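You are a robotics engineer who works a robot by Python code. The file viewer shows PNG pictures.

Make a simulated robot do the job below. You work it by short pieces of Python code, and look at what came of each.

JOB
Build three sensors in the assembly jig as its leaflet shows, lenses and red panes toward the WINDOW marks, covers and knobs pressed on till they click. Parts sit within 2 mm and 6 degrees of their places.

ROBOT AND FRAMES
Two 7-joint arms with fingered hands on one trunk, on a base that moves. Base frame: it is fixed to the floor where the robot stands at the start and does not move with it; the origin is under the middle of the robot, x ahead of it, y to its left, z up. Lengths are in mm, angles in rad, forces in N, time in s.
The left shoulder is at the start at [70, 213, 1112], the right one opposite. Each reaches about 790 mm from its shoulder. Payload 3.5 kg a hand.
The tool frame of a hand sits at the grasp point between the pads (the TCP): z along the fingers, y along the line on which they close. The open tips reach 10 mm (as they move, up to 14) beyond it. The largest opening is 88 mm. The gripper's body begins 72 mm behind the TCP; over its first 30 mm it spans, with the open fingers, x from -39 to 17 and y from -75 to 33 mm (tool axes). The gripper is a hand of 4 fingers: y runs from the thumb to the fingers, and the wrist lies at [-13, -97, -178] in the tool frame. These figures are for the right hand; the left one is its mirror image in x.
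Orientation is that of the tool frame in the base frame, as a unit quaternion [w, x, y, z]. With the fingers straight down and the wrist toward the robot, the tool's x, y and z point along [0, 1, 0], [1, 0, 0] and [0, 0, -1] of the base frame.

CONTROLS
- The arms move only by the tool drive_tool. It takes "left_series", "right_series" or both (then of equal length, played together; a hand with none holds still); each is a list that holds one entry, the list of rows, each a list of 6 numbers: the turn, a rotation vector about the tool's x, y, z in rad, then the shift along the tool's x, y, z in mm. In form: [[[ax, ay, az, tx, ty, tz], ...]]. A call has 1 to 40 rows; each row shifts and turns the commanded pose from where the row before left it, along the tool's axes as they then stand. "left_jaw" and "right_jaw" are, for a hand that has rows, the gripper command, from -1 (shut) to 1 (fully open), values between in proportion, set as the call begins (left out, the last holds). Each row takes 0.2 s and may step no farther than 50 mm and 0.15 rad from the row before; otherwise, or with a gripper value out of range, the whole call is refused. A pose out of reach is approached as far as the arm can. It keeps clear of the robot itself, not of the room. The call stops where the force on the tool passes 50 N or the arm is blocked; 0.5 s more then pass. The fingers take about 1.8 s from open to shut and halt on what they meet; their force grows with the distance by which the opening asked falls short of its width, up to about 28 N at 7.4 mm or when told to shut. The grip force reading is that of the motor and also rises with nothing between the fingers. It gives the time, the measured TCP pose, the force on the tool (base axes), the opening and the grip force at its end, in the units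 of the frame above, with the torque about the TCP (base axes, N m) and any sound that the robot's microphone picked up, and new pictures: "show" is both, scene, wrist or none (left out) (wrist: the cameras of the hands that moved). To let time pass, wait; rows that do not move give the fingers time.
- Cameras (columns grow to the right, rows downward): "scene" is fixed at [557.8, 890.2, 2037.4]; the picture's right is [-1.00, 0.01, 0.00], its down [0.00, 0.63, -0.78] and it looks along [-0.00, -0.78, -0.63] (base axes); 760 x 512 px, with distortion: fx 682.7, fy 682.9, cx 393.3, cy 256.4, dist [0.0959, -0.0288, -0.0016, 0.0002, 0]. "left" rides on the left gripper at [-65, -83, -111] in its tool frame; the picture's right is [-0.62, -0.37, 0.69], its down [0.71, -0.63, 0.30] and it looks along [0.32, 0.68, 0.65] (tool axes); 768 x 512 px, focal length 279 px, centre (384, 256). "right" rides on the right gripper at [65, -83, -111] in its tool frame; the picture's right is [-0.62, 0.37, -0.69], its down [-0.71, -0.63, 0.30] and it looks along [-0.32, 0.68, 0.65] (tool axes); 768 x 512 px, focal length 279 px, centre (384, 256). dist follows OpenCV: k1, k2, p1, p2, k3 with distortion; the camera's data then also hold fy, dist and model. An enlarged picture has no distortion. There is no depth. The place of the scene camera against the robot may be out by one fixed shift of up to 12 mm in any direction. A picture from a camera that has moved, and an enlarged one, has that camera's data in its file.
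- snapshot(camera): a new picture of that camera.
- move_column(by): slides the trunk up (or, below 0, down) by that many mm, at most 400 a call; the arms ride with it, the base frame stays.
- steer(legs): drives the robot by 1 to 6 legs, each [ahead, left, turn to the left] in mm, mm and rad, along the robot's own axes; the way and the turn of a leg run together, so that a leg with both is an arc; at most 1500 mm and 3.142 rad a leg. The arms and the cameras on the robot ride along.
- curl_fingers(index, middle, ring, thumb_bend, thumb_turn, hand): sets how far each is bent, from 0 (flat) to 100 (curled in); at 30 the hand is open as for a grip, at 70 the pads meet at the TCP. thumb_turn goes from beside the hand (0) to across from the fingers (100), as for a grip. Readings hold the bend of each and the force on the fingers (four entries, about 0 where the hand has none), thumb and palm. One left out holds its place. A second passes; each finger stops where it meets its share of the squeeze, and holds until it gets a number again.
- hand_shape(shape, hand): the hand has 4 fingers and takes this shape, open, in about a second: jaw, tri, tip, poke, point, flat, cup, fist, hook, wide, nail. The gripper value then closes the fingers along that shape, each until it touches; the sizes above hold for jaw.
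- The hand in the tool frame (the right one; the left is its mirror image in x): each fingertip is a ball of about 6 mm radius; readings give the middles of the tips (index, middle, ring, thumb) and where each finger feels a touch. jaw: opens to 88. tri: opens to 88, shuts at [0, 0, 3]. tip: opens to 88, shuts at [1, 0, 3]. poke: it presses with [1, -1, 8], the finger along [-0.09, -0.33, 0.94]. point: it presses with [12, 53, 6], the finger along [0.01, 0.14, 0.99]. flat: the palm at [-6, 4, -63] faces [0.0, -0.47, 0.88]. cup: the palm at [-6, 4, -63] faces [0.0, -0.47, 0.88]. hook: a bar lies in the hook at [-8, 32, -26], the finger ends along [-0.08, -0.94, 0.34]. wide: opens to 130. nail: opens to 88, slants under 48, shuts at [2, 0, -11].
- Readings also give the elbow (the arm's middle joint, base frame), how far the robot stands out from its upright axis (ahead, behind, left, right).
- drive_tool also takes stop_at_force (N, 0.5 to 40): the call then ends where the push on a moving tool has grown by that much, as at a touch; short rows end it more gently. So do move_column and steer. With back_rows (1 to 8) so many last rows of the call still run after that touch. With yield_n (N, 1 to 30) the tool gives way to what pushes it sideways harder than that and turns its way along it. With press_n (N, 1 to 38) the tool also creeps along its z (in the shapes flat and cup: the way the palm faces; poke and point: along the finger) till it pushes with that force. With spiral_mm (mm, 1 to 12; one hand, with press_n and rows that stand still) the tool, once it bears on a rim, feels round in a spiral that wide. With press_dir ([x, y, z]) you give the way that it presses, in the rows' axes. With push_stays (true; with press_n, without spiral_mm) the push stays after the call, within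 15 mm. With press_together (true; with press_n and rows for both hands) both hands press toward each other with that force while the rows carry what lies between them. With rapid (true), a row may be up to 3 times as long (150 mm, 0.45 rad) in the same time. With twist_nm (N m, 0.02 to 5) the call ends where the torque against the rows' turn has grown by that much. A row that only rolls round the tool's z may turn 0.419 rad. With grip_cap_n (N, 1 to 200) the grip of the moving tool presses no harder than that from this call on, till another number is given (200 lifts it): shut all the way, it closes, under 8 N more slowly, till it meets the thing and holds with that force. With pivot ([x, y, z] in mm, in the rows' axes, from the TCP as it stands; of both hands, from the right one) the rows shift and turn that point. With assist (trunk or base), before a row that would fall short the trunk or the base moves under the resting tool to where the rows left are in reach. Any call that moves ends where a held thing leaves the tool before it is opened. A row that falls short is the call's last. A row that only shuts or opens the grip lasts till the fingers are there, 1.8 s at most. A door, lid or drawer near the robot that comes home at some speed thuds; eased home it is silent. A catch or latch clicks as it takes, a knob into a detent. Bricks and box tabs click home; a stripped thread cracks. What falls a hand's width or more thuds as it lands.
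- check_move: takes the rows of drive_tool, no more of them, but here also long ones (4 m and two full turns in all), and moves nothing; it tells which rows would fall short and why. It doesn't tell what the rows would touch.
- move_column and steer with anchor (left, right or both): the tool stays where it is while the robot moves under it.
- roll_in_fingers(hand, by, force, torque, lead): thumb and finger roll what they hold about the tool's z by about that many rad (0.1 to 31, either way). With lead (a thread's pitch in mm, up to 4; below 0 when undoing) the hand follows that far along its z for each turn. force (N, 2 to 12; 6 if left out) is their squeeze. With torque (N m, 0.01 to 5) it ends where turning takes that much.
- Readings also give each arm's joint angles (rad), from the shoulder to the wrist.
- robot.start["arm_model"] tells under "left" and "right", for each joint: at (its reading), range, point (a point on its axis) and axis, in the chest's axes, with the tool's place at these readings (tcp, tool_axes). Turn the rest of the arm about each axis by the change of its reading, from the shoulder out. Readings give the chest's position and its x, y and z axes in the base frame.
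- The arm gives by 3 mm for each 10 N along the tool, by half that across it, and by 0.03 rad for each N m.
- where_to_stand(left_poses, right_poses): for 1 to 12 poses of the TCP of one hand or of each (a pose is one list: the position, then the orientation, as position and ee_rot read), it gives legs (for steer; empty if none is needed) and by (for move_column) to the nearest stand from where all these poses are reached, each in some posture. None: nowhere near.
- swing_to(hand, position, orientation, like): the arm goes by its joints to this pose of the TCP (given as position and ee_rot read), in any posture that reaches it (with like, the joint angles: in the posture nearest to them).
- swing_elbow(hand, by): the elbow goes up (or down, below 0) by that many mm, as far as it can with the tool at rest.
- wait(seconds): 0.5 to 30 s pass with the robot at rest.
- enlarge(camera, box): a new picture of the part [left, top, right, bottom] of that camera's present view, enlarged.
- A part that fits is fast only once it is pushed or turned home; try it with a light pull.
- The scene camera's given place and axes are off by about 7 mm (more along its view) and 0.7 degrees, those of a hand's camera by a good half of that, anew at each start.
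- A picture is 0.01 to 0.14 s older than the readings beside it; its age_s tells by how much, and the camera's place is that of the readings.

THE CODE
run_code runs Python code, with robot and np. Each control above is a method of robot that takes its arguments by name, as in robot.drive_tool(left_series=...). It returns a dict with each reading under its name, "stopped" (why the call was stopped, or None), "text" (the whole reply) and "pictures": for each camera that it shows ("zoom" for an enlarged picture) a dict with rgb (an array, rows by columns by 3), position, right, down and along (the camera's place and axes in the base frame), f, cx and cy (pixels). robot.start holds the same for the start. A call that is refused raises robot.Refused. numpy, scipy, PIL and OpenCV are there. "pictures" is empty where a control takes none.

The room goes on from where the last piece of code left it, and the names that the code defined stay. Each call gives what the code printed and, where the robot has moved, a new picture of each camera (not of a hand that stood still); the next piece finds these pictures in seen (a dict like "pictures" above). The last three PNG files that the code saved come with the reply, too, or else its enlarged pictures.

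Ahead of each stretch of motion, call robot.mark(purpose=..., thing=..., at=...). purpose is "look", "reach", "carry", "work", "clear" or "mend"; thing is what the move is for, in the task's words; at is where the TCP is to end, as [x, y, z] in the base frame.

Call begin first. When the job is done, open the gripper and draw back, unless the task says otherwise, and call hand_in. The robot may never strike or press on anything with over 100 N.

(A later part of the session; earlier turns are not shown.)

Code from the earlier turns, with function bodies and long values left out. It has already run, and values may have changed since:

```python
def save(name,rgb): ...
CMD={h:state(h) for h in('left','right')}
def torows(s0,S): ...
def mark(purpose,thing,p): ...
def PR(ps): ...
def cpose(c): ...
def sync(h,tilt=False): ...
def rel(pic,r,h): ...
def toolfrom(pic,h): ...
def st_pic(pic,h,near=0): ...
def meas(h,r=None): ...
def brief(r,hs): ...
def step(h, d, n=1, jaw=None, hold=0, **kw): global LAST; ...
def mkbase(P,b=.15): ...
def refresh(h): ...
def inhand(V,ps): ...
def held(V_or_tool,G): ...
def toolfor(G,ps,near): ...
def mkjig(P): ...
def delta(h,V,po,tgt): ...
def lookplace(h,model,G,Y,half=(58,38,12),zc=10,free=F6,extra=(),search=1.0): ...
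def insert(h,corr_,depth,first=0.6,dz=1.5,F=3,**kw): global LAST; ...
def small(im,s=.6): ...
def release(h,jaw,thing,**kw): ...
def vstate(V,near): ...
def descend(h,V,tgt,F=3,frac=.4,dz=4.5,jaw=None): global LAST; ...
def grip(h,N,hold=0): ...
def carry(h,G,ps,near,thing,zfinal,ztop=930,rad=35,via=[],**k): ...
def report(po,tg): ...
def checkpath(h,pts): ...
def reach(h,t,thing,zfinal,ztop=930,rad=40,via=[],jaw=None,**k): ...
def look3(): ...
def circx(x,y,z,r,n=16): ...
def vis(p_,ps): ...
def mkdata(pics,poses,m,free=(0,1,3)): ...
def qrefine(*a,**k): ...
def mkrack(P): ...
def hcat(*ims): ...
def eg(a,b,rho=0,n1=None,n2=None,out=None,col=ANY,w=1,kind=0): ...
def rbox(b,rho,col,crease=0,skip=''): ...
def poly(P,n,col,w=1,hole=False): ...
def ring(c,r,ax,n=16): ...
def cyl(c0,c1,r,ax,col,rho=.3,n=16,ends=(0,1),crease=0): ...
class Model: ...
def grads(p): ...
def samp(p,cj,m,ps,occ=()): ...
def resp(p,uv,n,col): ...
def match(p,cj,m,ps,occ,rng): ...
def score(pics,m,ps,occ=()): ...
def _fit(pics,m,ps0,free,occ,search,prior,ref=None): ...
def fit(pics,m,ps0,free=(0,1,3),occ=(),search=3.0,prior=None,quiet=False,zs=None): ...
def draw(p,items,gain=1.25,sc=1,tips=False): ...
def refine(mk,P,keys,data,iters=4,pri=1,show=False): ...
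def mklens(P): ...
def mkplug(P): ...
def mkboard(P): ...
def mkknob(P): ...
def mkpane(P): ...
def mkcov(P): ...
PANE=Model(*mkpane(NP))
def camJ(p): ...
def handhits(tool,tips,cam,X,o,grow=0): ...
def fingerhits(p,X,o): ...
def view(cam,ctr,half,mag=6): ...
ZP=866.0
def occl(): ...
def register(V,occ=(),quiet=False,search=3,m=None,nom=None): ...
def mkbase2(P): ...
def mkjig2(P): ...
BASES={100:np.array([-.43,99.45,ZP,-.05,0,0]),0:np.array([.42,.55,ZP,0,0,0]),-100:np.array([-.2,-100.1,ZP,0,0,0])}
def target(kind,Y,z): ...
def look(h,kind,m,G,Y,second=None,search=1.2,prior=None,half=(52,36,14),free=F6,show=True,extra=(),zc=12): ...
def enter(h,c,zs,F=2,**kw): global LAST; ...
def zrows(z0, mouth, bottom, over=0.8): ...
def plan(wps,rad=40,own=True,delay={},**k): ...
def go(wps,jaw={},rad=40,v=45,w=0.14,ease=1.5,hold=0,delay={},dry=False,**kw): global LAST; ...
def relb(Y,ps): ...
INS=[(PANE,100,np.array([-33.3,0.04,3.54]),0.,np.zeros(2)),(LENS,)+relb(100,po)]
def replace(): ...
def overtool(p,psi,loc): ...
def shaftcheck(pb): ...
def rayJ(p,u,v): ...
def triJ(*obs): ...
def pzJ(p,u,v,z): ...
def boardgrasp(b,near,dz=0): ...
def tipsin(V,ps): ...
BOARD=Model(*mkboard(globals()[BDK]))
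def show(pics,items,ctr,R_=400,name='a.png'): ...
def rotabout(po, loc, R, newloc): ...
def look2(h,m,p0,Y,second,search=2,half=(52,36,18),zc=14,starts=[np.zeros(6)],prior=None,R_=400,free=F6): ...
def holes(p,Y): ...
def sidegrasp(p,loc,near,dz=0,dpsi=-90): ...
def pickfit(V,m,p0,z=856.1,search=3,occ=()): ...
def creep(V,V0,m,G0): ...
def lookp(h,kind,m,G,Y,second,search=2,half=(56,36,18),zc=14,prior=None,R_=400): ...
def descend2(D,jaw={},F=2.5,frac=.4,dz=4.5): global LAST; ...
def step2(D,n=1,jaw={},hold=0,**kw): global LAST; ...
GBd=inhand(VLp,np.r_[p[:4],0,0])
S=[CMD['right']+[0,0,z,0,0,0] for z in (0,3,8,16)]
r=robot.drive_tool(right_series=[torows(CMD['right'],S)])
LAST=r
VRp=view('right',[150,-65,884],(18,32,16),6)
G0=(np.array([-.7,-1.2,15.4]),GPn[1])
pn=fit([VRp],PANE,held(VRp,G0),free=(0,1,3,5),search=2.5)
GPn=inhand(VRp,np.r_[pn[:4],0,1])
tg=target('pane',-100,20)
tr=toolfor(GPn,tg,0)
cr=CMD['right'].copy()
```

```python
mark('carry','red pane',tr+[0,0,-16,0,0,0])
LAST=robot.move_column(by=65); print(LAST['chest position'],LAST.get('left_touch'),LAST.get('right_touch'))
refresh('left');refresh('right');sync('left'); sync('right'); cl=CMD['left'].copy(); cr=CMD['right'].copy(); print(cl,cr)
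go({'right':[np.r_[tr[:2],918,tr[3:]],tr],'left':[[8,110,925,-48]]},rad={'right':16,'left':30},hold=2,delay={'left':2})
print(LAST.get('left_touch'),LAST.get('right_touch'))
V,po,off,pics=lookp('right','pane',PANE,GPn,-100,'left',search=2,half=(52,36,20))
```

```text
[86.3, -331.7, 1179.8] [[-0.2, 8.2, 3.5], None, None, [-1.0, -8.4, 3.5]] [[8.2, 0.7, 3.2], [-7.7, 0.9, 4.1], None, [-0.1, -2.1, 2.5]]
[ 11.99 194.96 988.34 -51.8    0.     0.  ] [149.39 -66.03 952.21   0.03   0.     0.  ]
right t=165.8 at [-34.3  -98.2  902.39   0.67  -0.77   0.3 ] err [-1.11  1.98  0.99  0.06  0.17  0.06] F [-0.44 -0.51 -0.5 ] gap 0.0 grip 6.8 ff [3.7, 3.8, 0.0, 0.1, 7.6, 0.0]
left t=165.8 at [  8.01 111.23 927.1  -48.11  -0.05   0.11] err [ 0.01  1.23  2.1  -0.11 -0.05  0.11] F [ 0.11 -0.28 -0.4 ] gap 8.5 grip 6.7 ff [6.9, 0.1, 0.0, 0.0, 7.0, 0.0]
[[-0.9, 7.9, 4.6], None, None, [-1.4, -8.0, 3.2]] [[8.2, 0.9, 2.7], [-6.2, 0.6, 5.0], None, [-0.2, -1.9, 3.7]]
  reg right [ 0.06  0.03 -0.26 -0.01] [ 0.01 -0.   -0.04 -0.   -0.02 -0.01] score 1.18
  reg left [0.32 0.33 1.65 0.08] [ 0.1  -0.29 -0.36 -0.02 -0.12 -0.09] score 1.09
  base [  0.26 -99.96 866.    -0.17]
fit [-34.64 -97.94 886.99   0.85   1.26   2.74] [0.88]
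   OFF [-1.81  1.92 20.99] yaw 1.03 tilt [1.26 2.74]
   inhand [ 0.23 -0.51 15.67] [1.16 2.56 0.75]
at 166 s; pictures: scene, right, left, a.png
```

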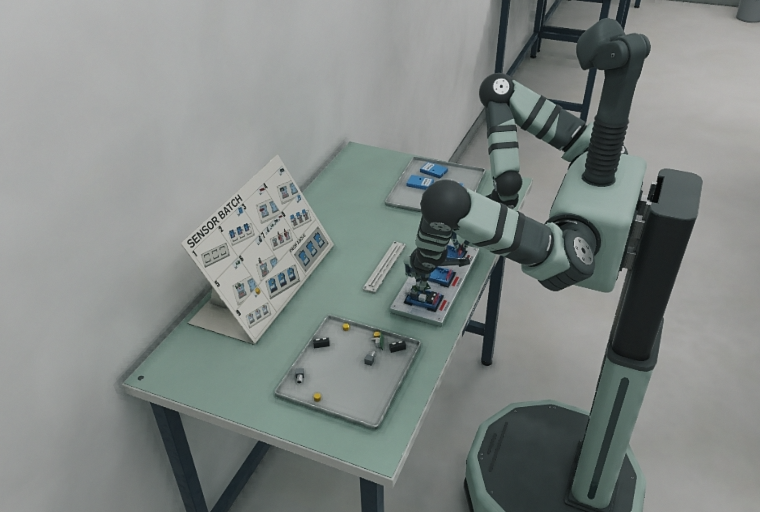

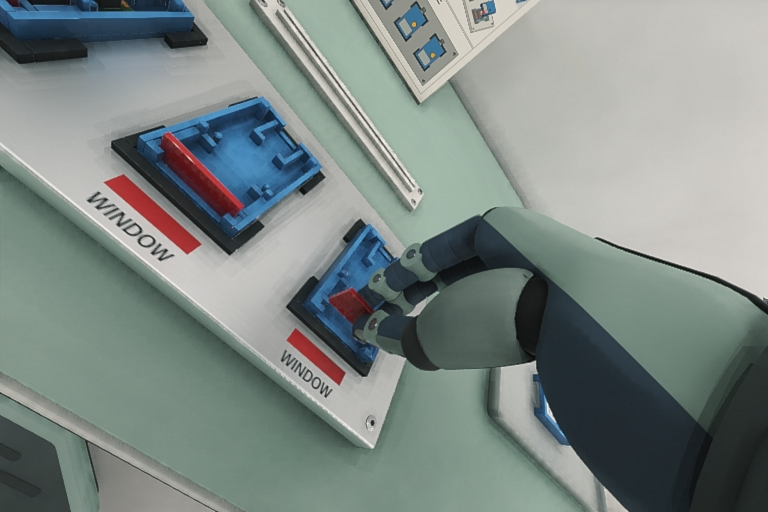

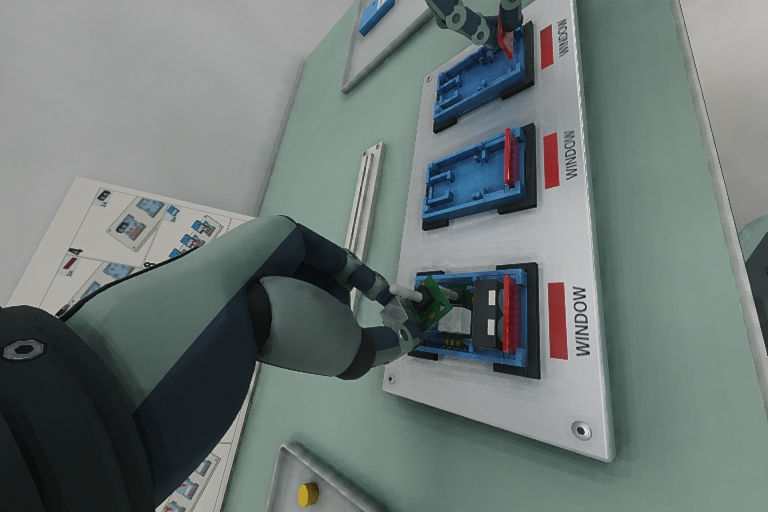

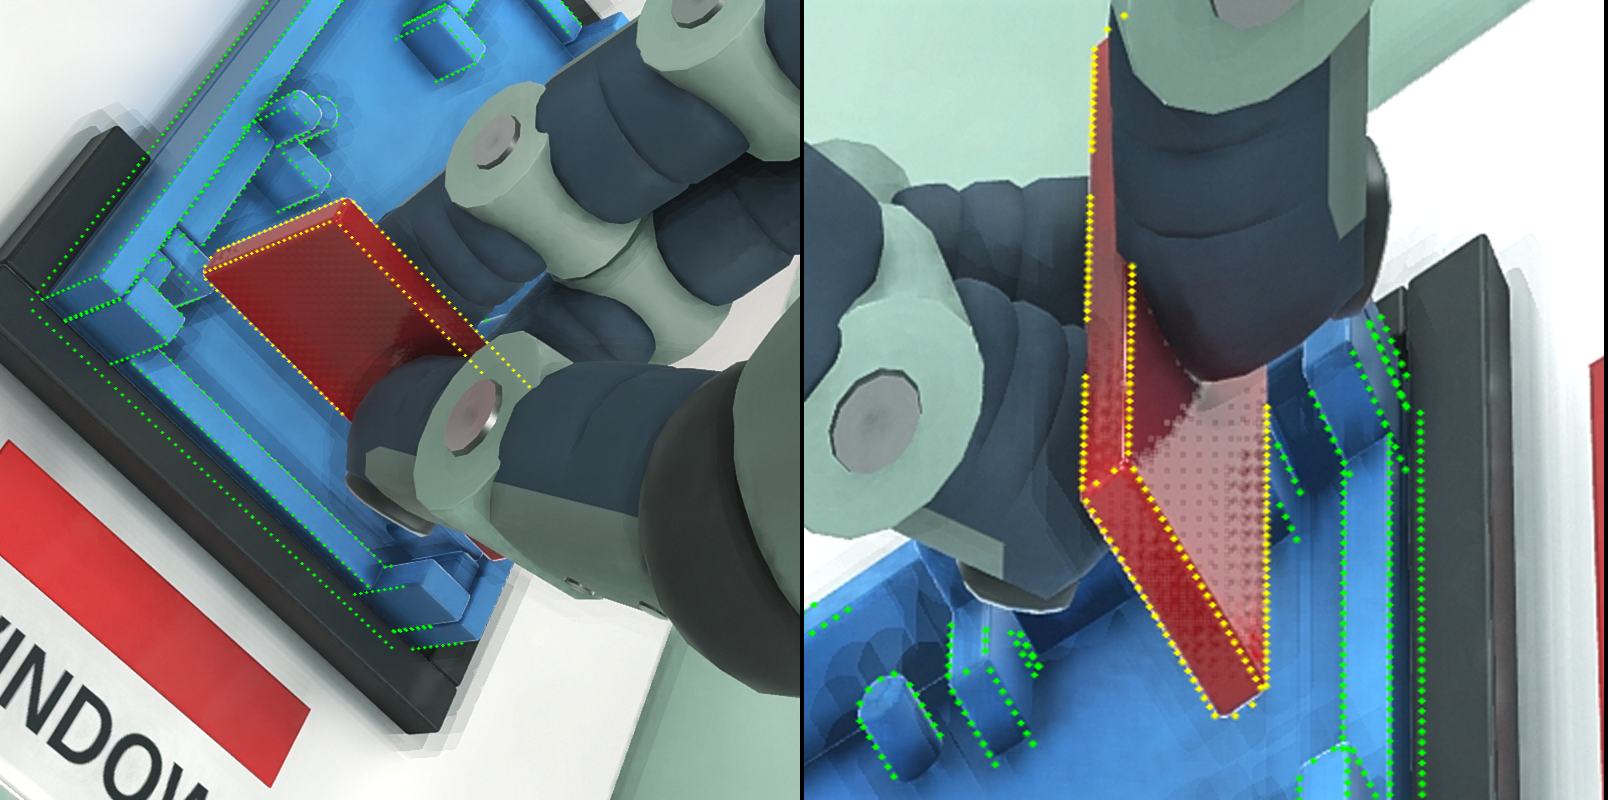

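```python
GPn=inhand(V,po)
tg=target('pane',-100,14.6); tg[3]+=.3; tg[4]=.3; d=delta('right',V,po,tg); d[:3]+=.45*np.array([-1.1,2.0,1.0]); print(d)
checkpath('right',[CMD['right']+d,CMD['right']+d+[0,0,-12,0,0,0]])
step('right',d,n=3,stop_at_force=2.5)
V,po,off,pics=lookp('right','pane',PANE,GPn,-100,'left',search=1.5,half=(52,36,20))
```

```text
[ 0.56 -0.76 -5.94 -0.69 -2.74 -0.95]
2 ['every row is in reach']
right t=166.9 at [-32.17 -99.44 896.41   0.19  -3.61  -0.48] err [0.46 1.51 0.94 0.26 0.08 0.23] F [ 0.59  0.14 -1.1 ] gap 0.0 grip 6.7 ff [3.7, 3.8, 0.0, 0.0, 7.5, 0.1]
  reg right [ 0.06  0.52 -0.1   0.05] [-0.03  0.02  0.12 -0.01  0.05  0.09] score 1.14
  reg left [0.44 0.18 1.45 0.08] [ 0.1  -0.27 -0.34 -0.02 -0.12 -0.1 ] score 1.11
  base [  0.27 -99.96 866.    -0.16]
fit [-31.77 -99.88 880.75   0.34   0.36  -0.16] [0.86]
   OFF [ 1.06 -0.01 14.75] yaw 0.5 tilt [ 0.36 -0.16]
   inhand [ 0.2  -0.48 15.7 ] [-0.03  0.03  0.06]
at 167 s; pictures: scene, right, a.png
```

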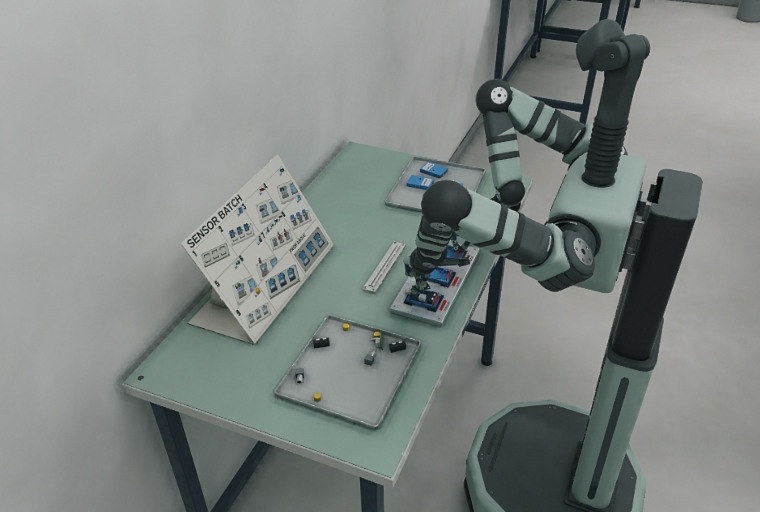

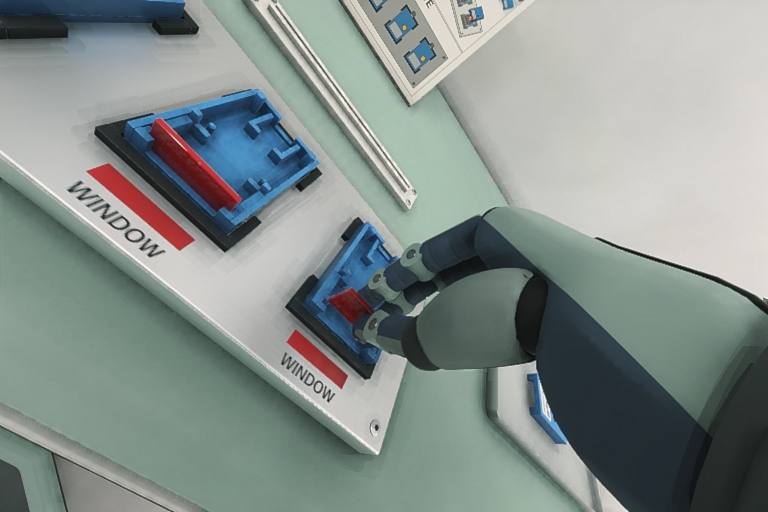

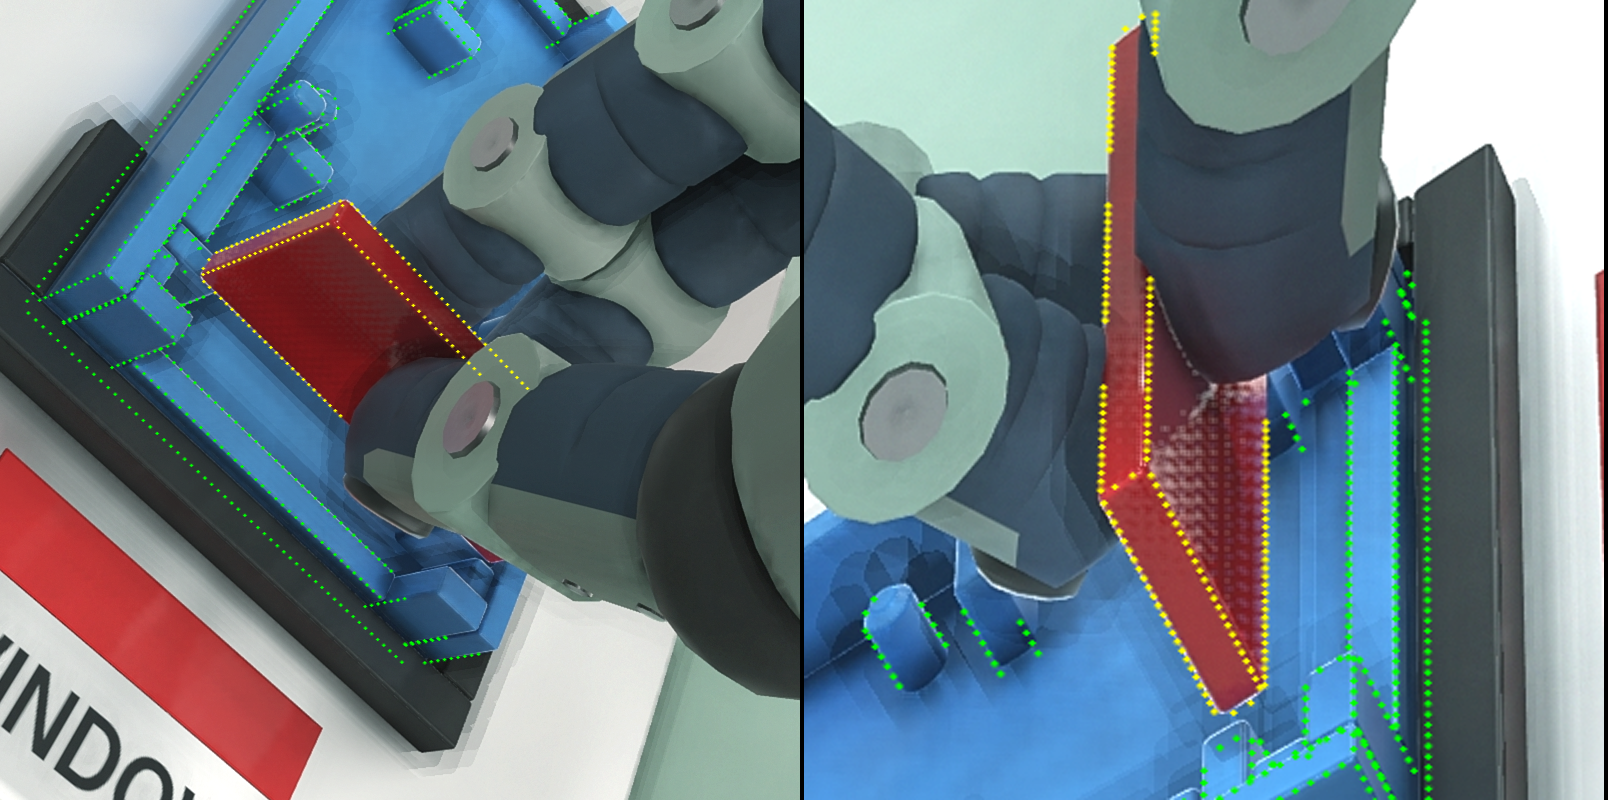

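```python
GPn=inhand(V,po)
zs=zrows(po[2]-ZP,12.6,4.0,over=.3); print(np.round(zs,1))
enter('right',[-.95,0,0,-.3],zs,F=2); print(LAST.get('right_touch'))
V,po,off,pics=lookp('right','pane',PANE,GPn,-100,'left',search=1.5,half=(52,36,20))
```

```text
[ 0.2  1.1  1.8  2.5  3.2  3.9  5.7  7.5  9.3 10.3 11.3]
right t=170.2 at [ -34.65 -101.29  885.08   -0.41   -3.62   -0.52] err [-1.06 -0.35  0.96 -0.04  0.06  0.2 ] F [-0.26  0.11  1.2 ] gap 0.0 grip 6.6 ff [3.6, 4.1, 0.1, 0.0, 7.9, 0.0]
[[7.7, 1.2, 2.6], [-8.8, 1.3, 3.9], None, [-0.2, -2.1, 2.4]]
  reg right [-0.67 -0.89 -0.42 -0.13] [-0.04 -0.01  0.1   0.03  0.07 -0.02] score 1.20
  reg left [ 0.42 -1.8   0.97  0.08] [ 0.07 -0.2  -0.27 -0.02 -0.11 -0.05] score 1.12
  base [  -0.22 -100.26  866.      0.28]
fit [ -33.74 -100.51  869.63    0.76    0.1     1.99] [0.71]
   OFF [-0.41 -0.09  3.63] yaw 0.48 tilt [0.1  1.99]
   inhand [ 0.09 -0.98 15.87] [-0.23  2.07  0.88]
at 170 s; pictures: scene, right, a.png
```

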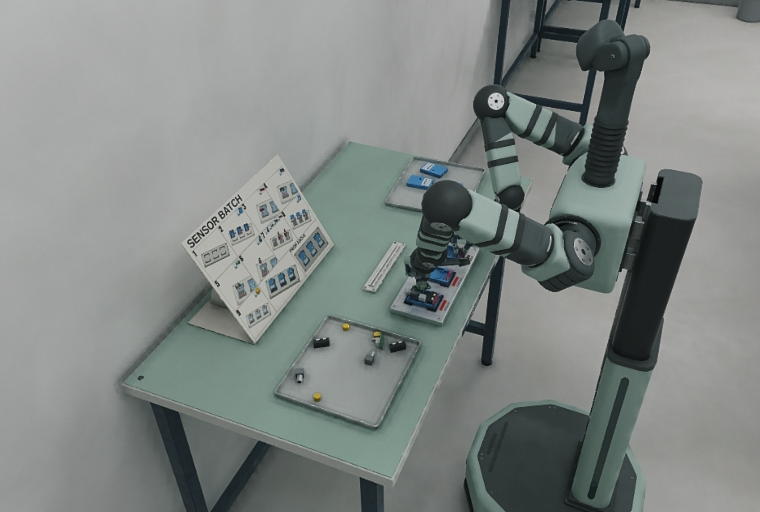

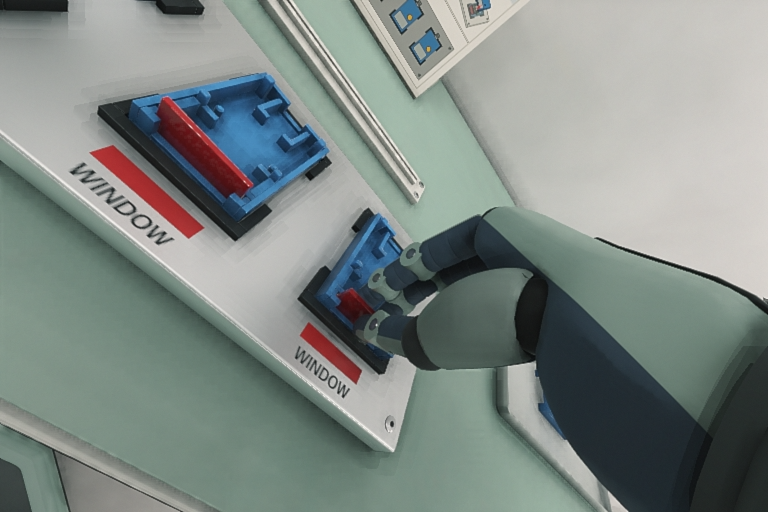

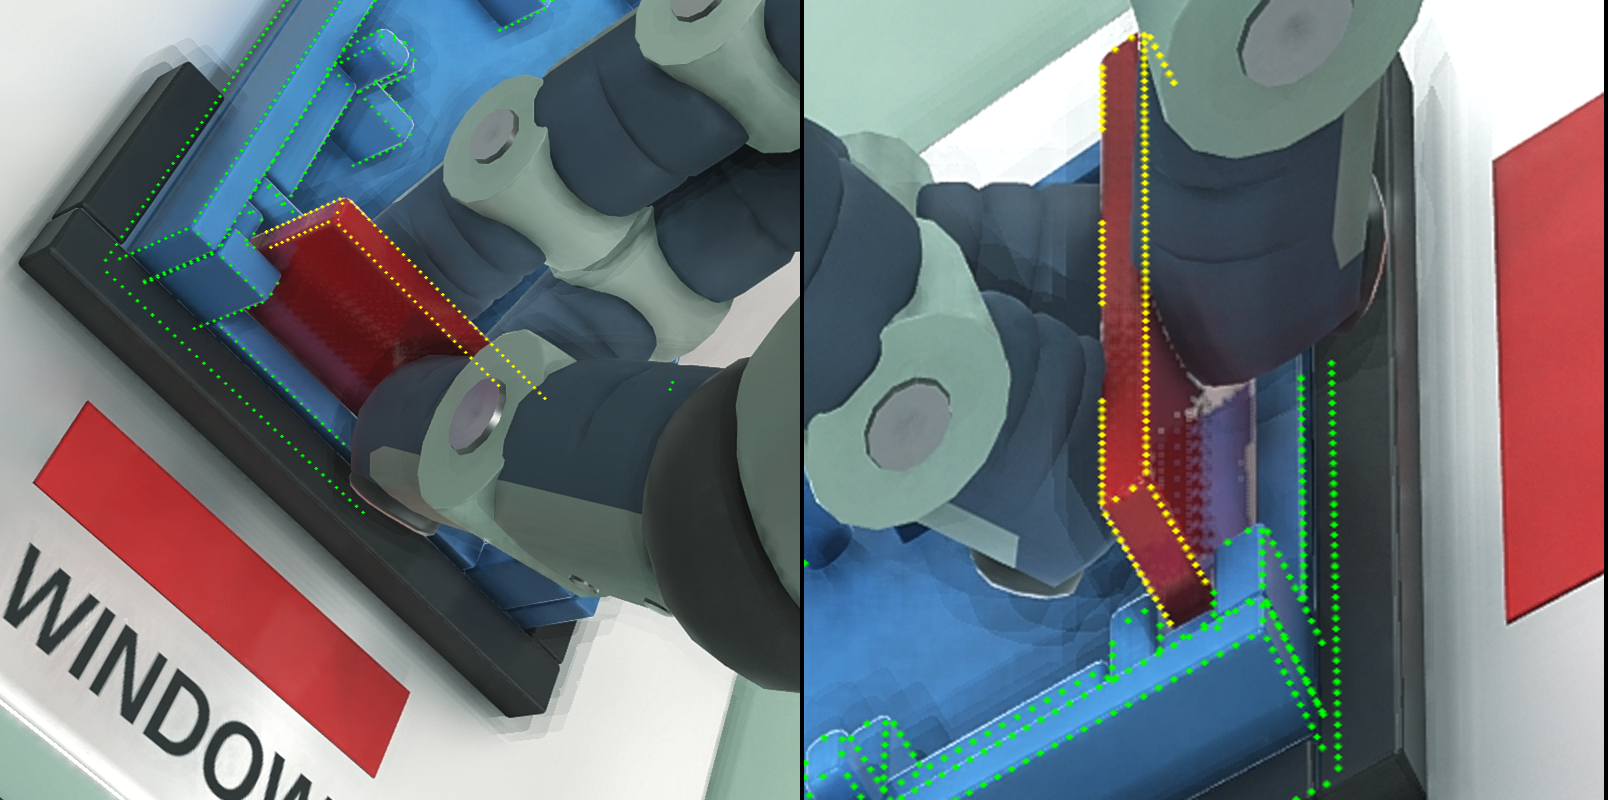

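```python
INS.append((PANE,)+relb(-100,np.r_[po[:3],BASES[-100][3],0,0])); replace()
sync('right',tilt=True); cr=CMD['right'].copy(); up=np.r_[cr[:2],925,cr[3:]]
P2=[120,-235,935,120]
checkpath('right',[up,P2])
for nm,c,psi in (('C1',(206,-423),93),('C1',(206,-423),-87),('C2',(191,-511),80),('C2',(191,-511),-100),('C3',(97,-421),2),('C3',(97,-421),182)):
    print(nm,psi,end=' '); checkpath('right',[up,P2,[*c,925,psi],[*c,867,psi]])
for psi in (90,-90):
    print(psi,end=' '); checkpath('right',[up,P2,[150,-420,925,psi],[0,-100,925,psi],[0,-100,888,psi]])
```

```text
6 ['right hand would fall short: row 1, 2 (row 1: joint 4 at its end (1 is at the shoulder); short by 11.0 mm and 0.0 rad; another posture of the arm reaches the last pose; with assist the robot looks for a place from which the rows are in reach)']
C1 93 9 ['right hand would fall short: row 1, 2, 8, 9 (row 1: joint 4 at its end (1 is at the shoulder); short by 11.0 mm and 0.0 rad; no clear posture reaches the last pose from here; it does with the base 100.0 mm ahead and 0.0 to the left and the trunk moved by -150.0; with assist the robot looks for a place from which the rows are in reach)']
C1 -87 14 ['right hand would fall short: row 1, 2 (row 1: joint 4 at its end (1 is at the shoulder); short by 11.0 mm and 0.0 rad; another posture of the arm reaches the last pose; with assist the robot looks for a place from which the rows are in reach)']
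C2 80 9 ['right hand would fall short: row 1, 2, 8, 9 (row 1: joint 4 at its end (1 is at the shoulder); short by 11.0 mm and 0.0 rad; no clear posture reaches the last pose from here; it does with the base 200.0 mm ahead and 0.0 to the left; with assist the robot looks for a place from which the rows are in reach)']
C2 -100 15 ['right hand would fall short: row 1, 2 (row 1: joint 4 at its end (1 is at the shoulder); short by 11.0 mm and 0.0 rad; another posture of the arm reaches the last pose; with assist the robot looks for a place from which the rows are in reach)']
C3 2 11 ['right hand would fall short: row 1, 2 (row 1: joint 4 at its end (1 is at the shoulder); short by 11.0 mm and 0.0 rad; another posture of the arm reaches the last pose; with assist the robot looks for a place from which the rows are in reach)']
C3 182 10 ['right hand would fall short: row 1, 2 (row 1: joint 4 at its end (1 is at the shoulder); short by 11.0 mm and 0.0 rad; another posture of the arm reaches the last pose; with assist the robot looks for a place from which the rows are in reach)']
90 12 ['right hand would fall short: row 1, 2 (row 1: joint 4 at its end (1 is at the shoulder); short by 11.0 mm and 0.0 rad; another posture of the arm reaches the last pose; with assist the robot looks for a place from which the rows are in reach)']
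-90 17 ['right hand would fall short: row 1, 2 (row 1: joint 4 at its end (1 is at the shoulder); short by 11.0 mm and 0.0 rad; another posture of the arm reaches the last pose; with assist the robot looks for a place from which the rows are in reach)']
at 170 s; pictures: scene
```

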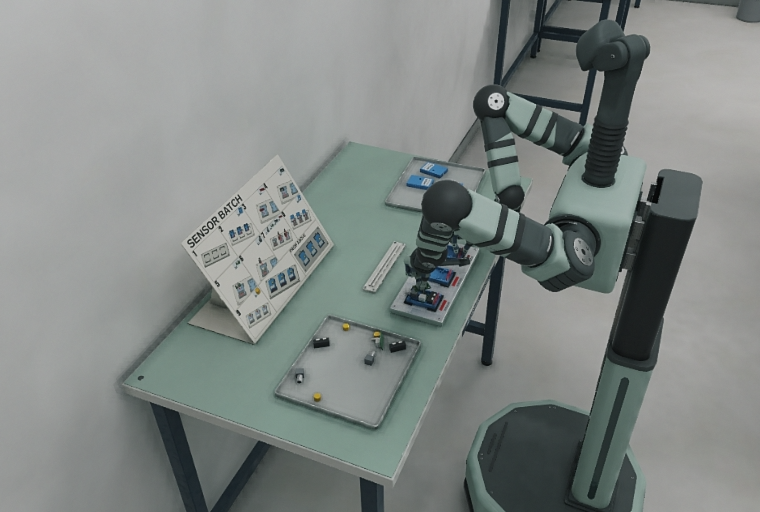

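```python
release('right',18,'red pane')
sync('right',tilt=True); cr=CMD['right'].copy(); PARK=np.array([70,-275,935,90.])
sync('left'); cl=CMD['left'].copy()
VLp=view('left',cl[:3]+[0,0,2],(28,28,18),6); p=fit([VLp],BOARD,held(VLp,GBd),free=(0,1,3,4,5),search=1.5,prior={4:2,5:2}); print(inhand(VLp,p)[0],GBd[0]); GBd=inhand(VLp,np.r_[p[:4],p[4]*.5,p[5]*.5])
tg=target('board',0,21); tl=toolfor(GBd,tg,0); print(tl)
wr=[np.r_[cr[:2],902,cr[3],0,0],[-10,-130,918,15],PARK]
wl=[np.r_[tl[:2],918,tl[3:]],tl]
go({'right':wr,'left':wl},rad={'right':8,'left':14},delay={'left':5},hold=2,dry=True)
```

```text
right t=171.6 at [ -34.68 -101.28  884.94   -0.42   -3.61   -0.5 ] err [-0.04  0.01 -0.14 -0.01  0.01  0.02] F [-0.08  0.18  0.  ] gap 19.2 grip 0.0 ff [0.1, 0.1, 0.0, 0.0, 0.0, 0.0]
fit [  4.37 106.21 915.25 -47.68  -1.1    0.49] score [0.77]
[-4.59  0.12 11.77] [-3.98 -0.43 11.77]
[  2.58   4.57 898.81  -0.25  -0.27   0.63]
15 ['every row is in reach']
at 172 s; pictures: scene, right, 1824_zoom.png, 1825_zoom.png, 1826_zoom.png
```

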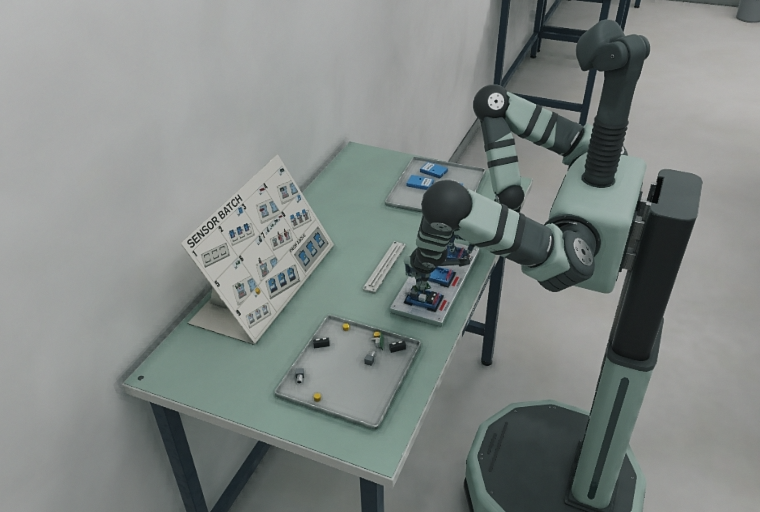

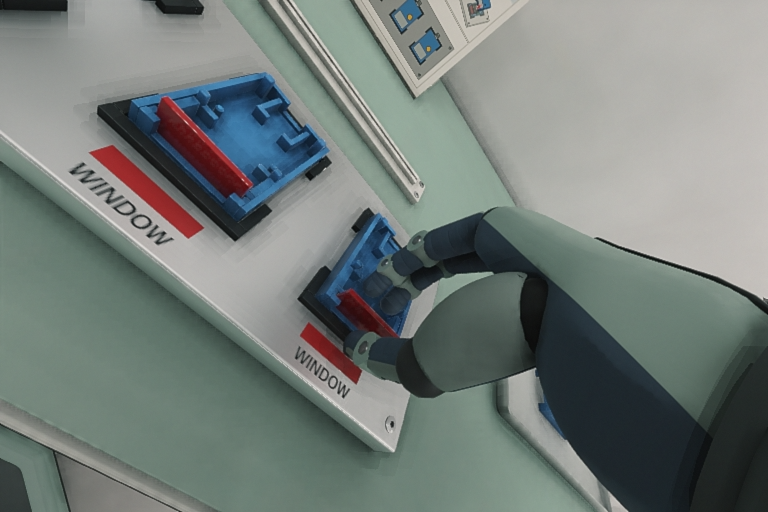

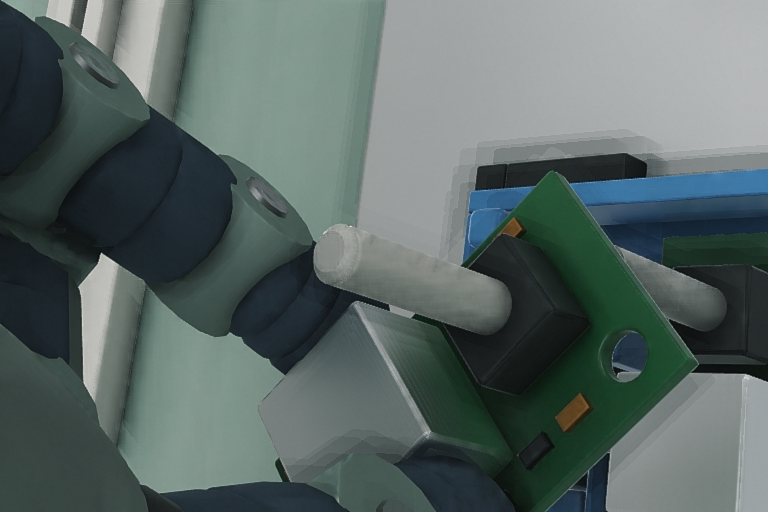

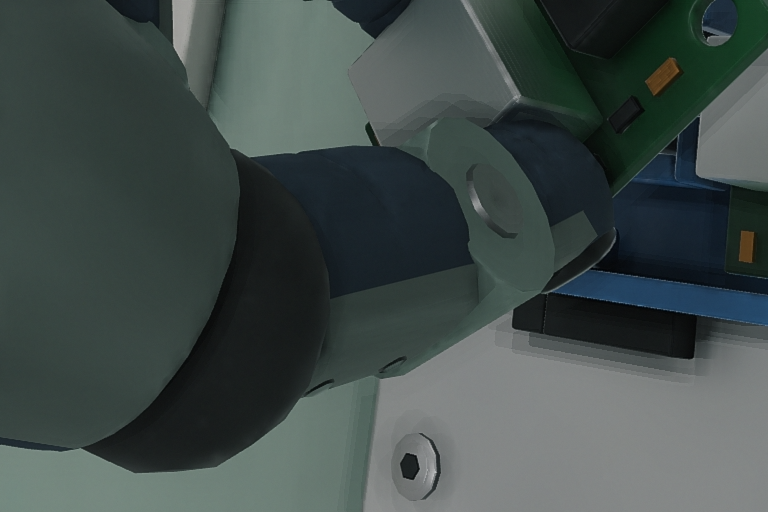

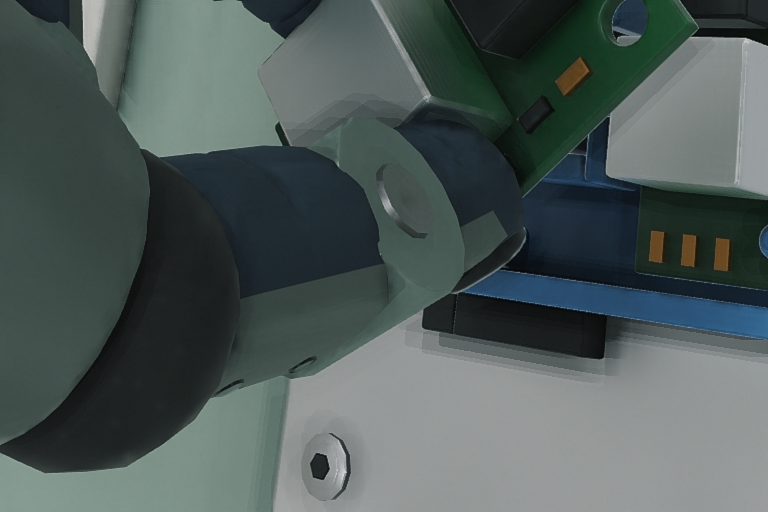

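```python
tl[2]+=1; wl=[np.r_[tl[:2],918,tl[3:]],tl]
mark('carry','circuit board',tl+[0,0,-14.5,0,0,0])
go({'right':wr,'left':wl},rad={'right':8,'left':14},delay={'left':5},hold=2)
print(LAST.get('left_touch'))
V,po,off,pics=lookp('left','board',BOARD,GBd,0,'right',search=2,half=(52,36,22),zc=20); holes(po,0)
```

```text
right t=175.8 at [  71.91 -273.85  935.5    89.79   -0.09   -0.14] err [ 1.91  1.15  0.5  -0.21 -0.09 -0.14] F [-0.08  0.72  0.5 ] gap 19.2 grip 0.0 ff [0.1, 0.0, 0.0, 0.1, 0.1, 0.1]
left t=175.8 at [ -0.01   3.99 899.6   -0.22  -0.56   0.68] err [-2.59 -0.58 -0.22  0.02 -0.29  0.06] F [ 0.24 -0.33 -0.5 ] gap 8.0 grip 6.4 ff [7.1, 0.0, 0.0, 0.1, 7.0, 0.0]
[[-1.3, 7.7, 4.2], None, None, [-0.7, -8.3, 3.2]]
  reg left [ 0.1  -0.95  0.66  0.07] [ 0.   -0.01  0.07 -0.02 -0.06 -0.11] score 0.98
  reg right [-0.54  0.78  0.64 -0.04] [-0.03  0.11 -0.04 -0.02  0.08 -0.1 ] score 1.33
  base [  0.43   0.32 866.     0.3 ]
fit [  0.36   1.06 886.66  -1.3    0.18  -0.36] [0.87]
   OFF [-2.38  0.73 20.66] yaw -1.6 tilt [ 0.18 -0.36]
   inhand [-4.01  0.33 12.16] [ 0.06 -0.18 -1.48]
[-7.32, -16.53, 0] [ -7.84 -15.58  20.56]
[-7.32, 16.53, 0] [-6.92 17.47 20.67]
[12, -21, 0] [ 11.35 -20.58  20.67]
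[12, 21, 0] [12.52 21.4  20.8 ]
[-12, 21, 0] [-11.47  22.07  20.65]
at 176 s; pictures: scene, right, left, a.png
```

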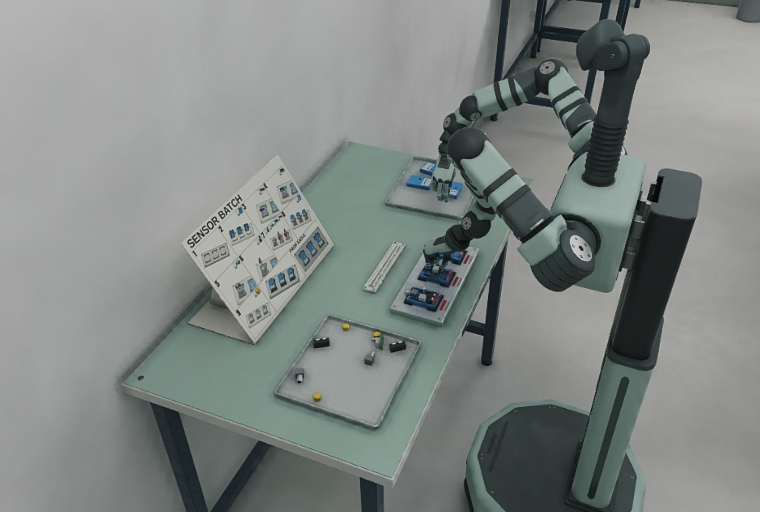

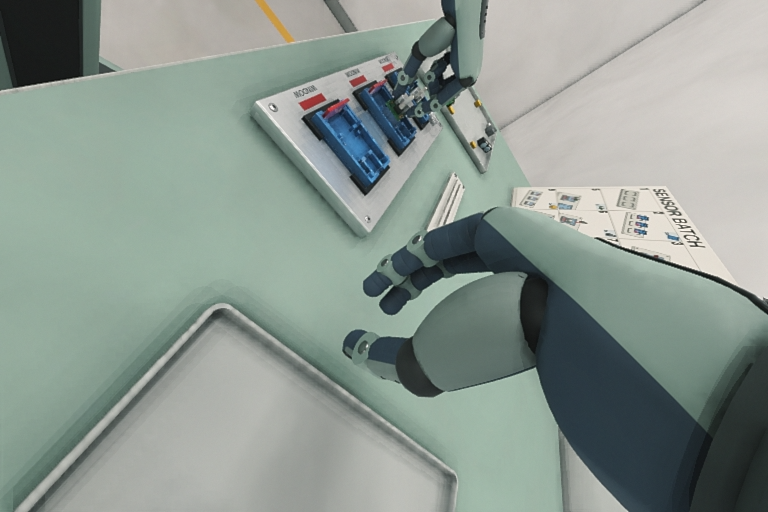

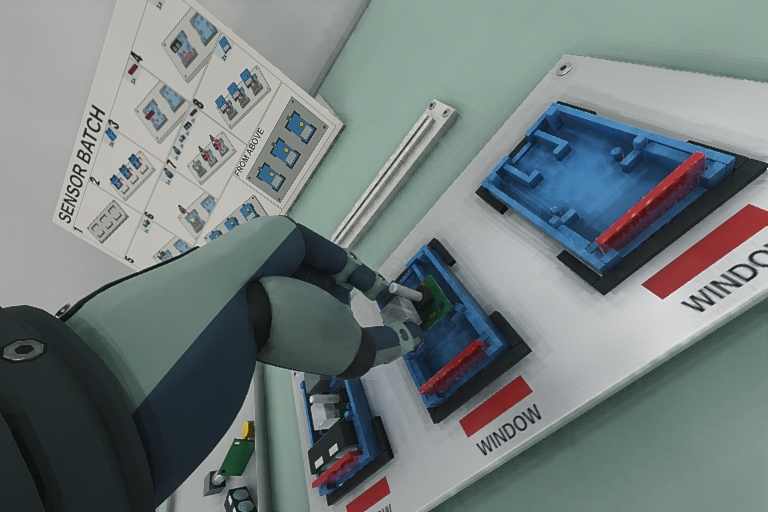

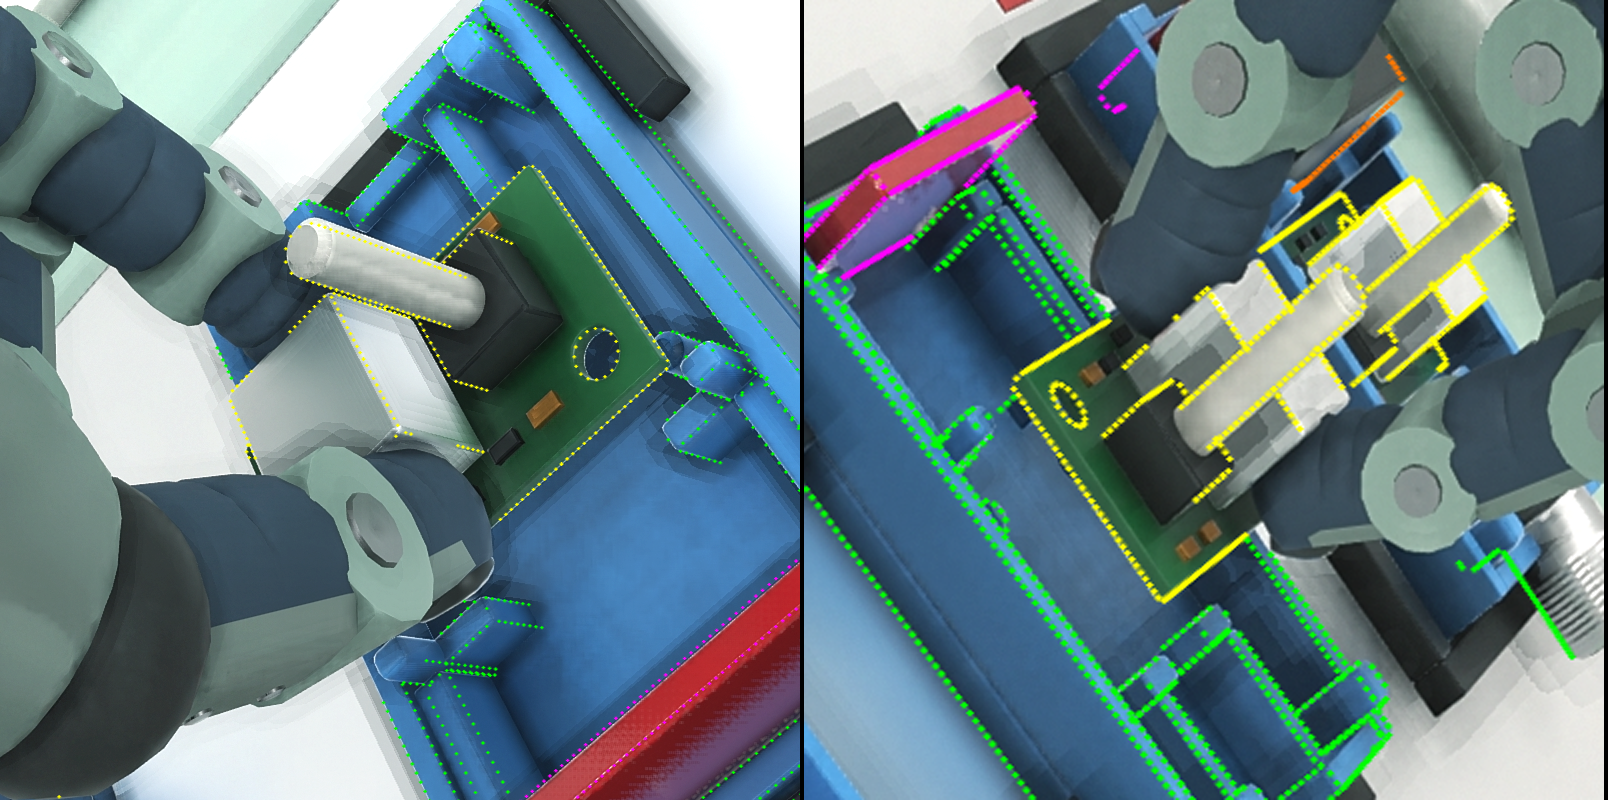

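```python
GBd=inhand(V,po)
tg=target('board',0,17.9); tg[0]+=.4; d=delta('left',V,po,tg); d[:2]+=.45*np.array([-2.6,-.6]); d[4:]=0; print(d)
step('left',d,n=2,stop_at_force=2.5)
V,po,off,pics=lookp('left','board',BOARD,GBd,0,'right',search=1.5,half=(52,36,22),zc=18); holes(po,0)
```

```text
[ 1.58 -0.97 -2.77  1.6   0.    0.  ]
left t=176.7 at [  2.09   3.07 896.34   1.57  -0.3    0.87] err [-2.06 -0.53 -0.7   0.22 -0.03  0.25] F [0.59 0.67 0.3 ] gap 7.9 grip 6.6 ff [7.0, 0.0, 0.0, 0.1, 7.0, 0.0]
  reg left [-0.4  -0.8   0.26  0.03] [ 0.01  0.02 -0.01  0.02  0.04 -0.06] score 0.95
  reg right [-0.56  0.81  0.59 -0.03] [-0.02  0.07 -0.01 -0.02  0.08 -0.1 ] score 1.33
  base [  0.45   0.31 866.     0.29]
fit [  2.91  -0.02 884.04   0.51   0.33  -0.26] [0.91]
   OFF [ 0.15 -0.35 18.04] yaw 0.22 tilt [ 0.33 -0.26]
   inhand [-4.08  0.25 11.99] [ 0.05 -0.1   0.02]
[-7.32, -16.53, 0] [ -4.8  -16.91  17.92]
[-7.32, 16.53, 0] [-4.93 16.15 18.11]
[12, -21, 0] [ 14.54 -21.3   17.98]
[12, 21, 0] [14.38 20.7  18.22]
[-12, 21, 0] [-9.62 20.6  18.11]
at 177 s; pictures: scene, a.png
```

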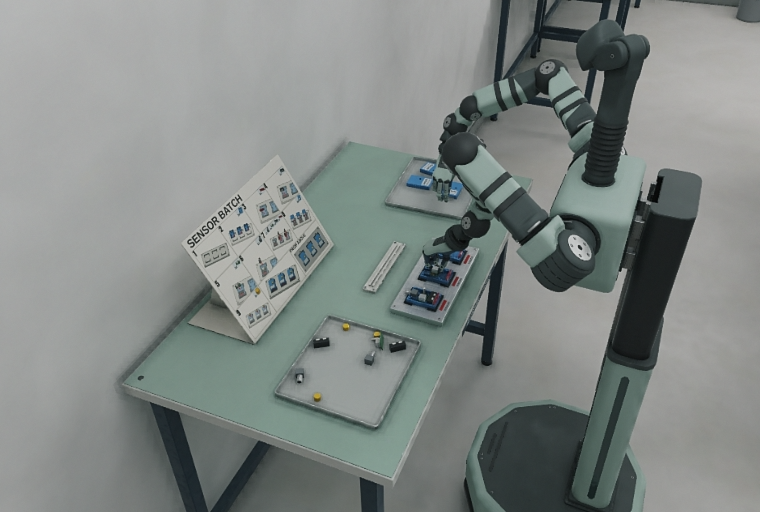

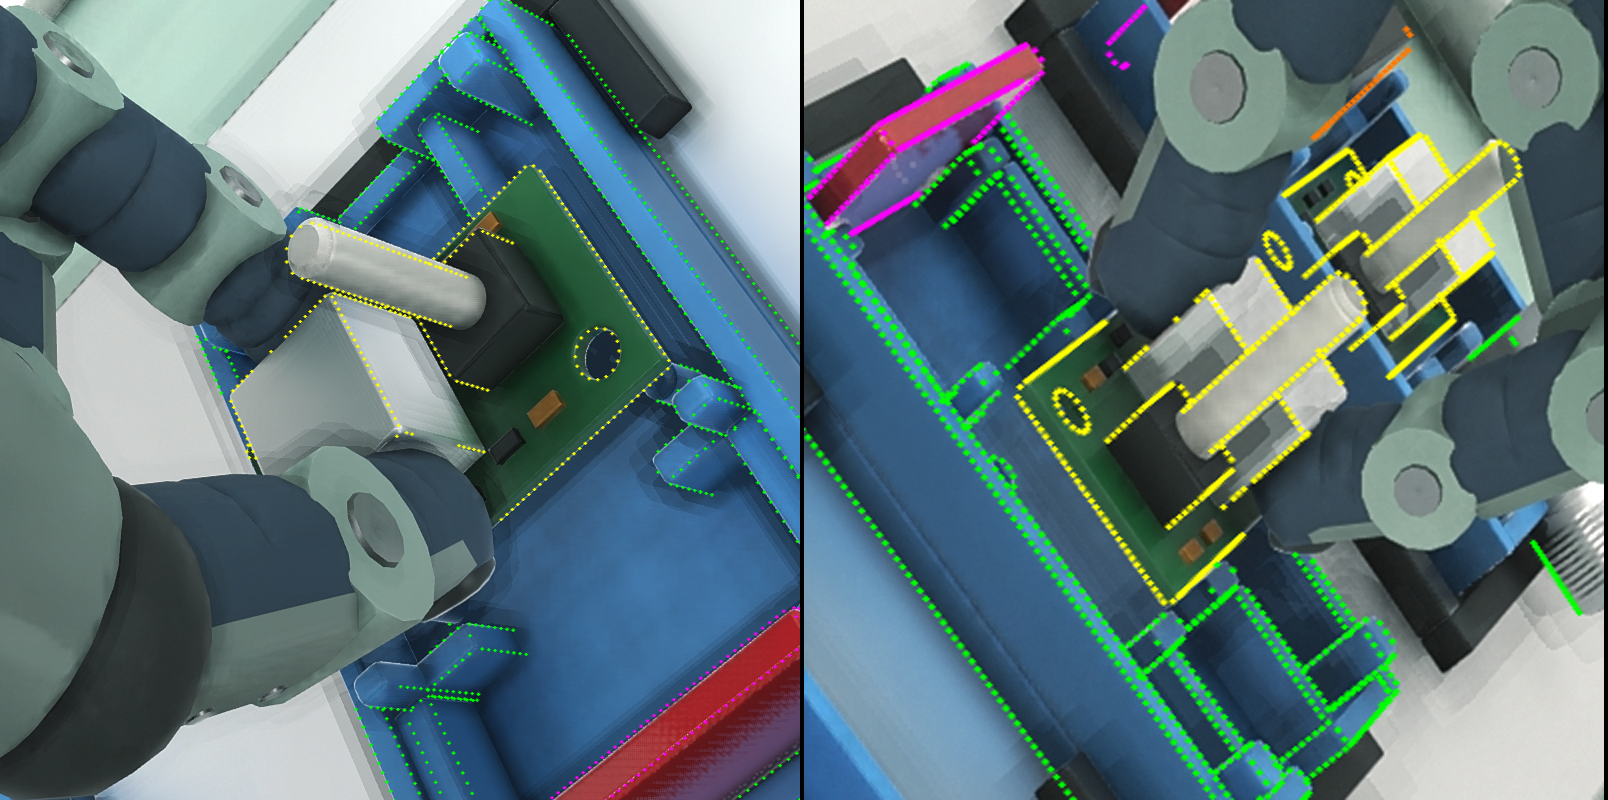

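```python
GBd=inhand(V,po)
enter('left',[0,.3,0,-.1],[.8,1.6,2.6,4.4,6.2],F=2)
V,po,off,pics=lookp('left','board',BOARD,GBd,0,'right',search=1.5,half=(52,36,22),zc=16); holes(po,0)
```

```text
left t=178.1 at [  3.09   2.67 890.02   1.52  -0.32   0.74] err [-1.06 -1.22 -0.83  0.27 -0.05  0.11] F [ 0.4  0.6 -0.3] gap 8.0 grip 6.6 ff [6.9, 0.0, 0.0, 0.1, 7.0, 0.0]
  reg left [-0.01 -1.16  0.88  0.04] [-0.01 -0.02  0.07 -0.01 -0.06 -0.07] score 0.95
  reg right [-0.53  0.84  0.56 -0.03] [-0.02  0.07 -0.01 -0.02  0.07 -0.09] score 1.34
  base [  0.46   0.31 866.     0.27]
fit [  3.62  -0.01 876.9    2.91   0.25   0.77] [0.82]
   OFF [ 0.86 -0.34 10.9 ] yaw 2.64 tilt [0.25 0.77]
   inhand [-4.02  0.34 12.12] [-0.05  1.05  2.41]
[-7.32, -16.53, 0] [ -3.39 -17.19  10.93]
[-7.32, 16.53, 0] [-4.9  15.84 11.07]
[12, -21, 0] [ 16.12 -20.76  10.65]
[12, 21, 0] [14.19 21.19 10.83]
[-12, 21, 0] [-9.78 20.09 11.15]
at 178 s; pictures: scene, left, a.png
```

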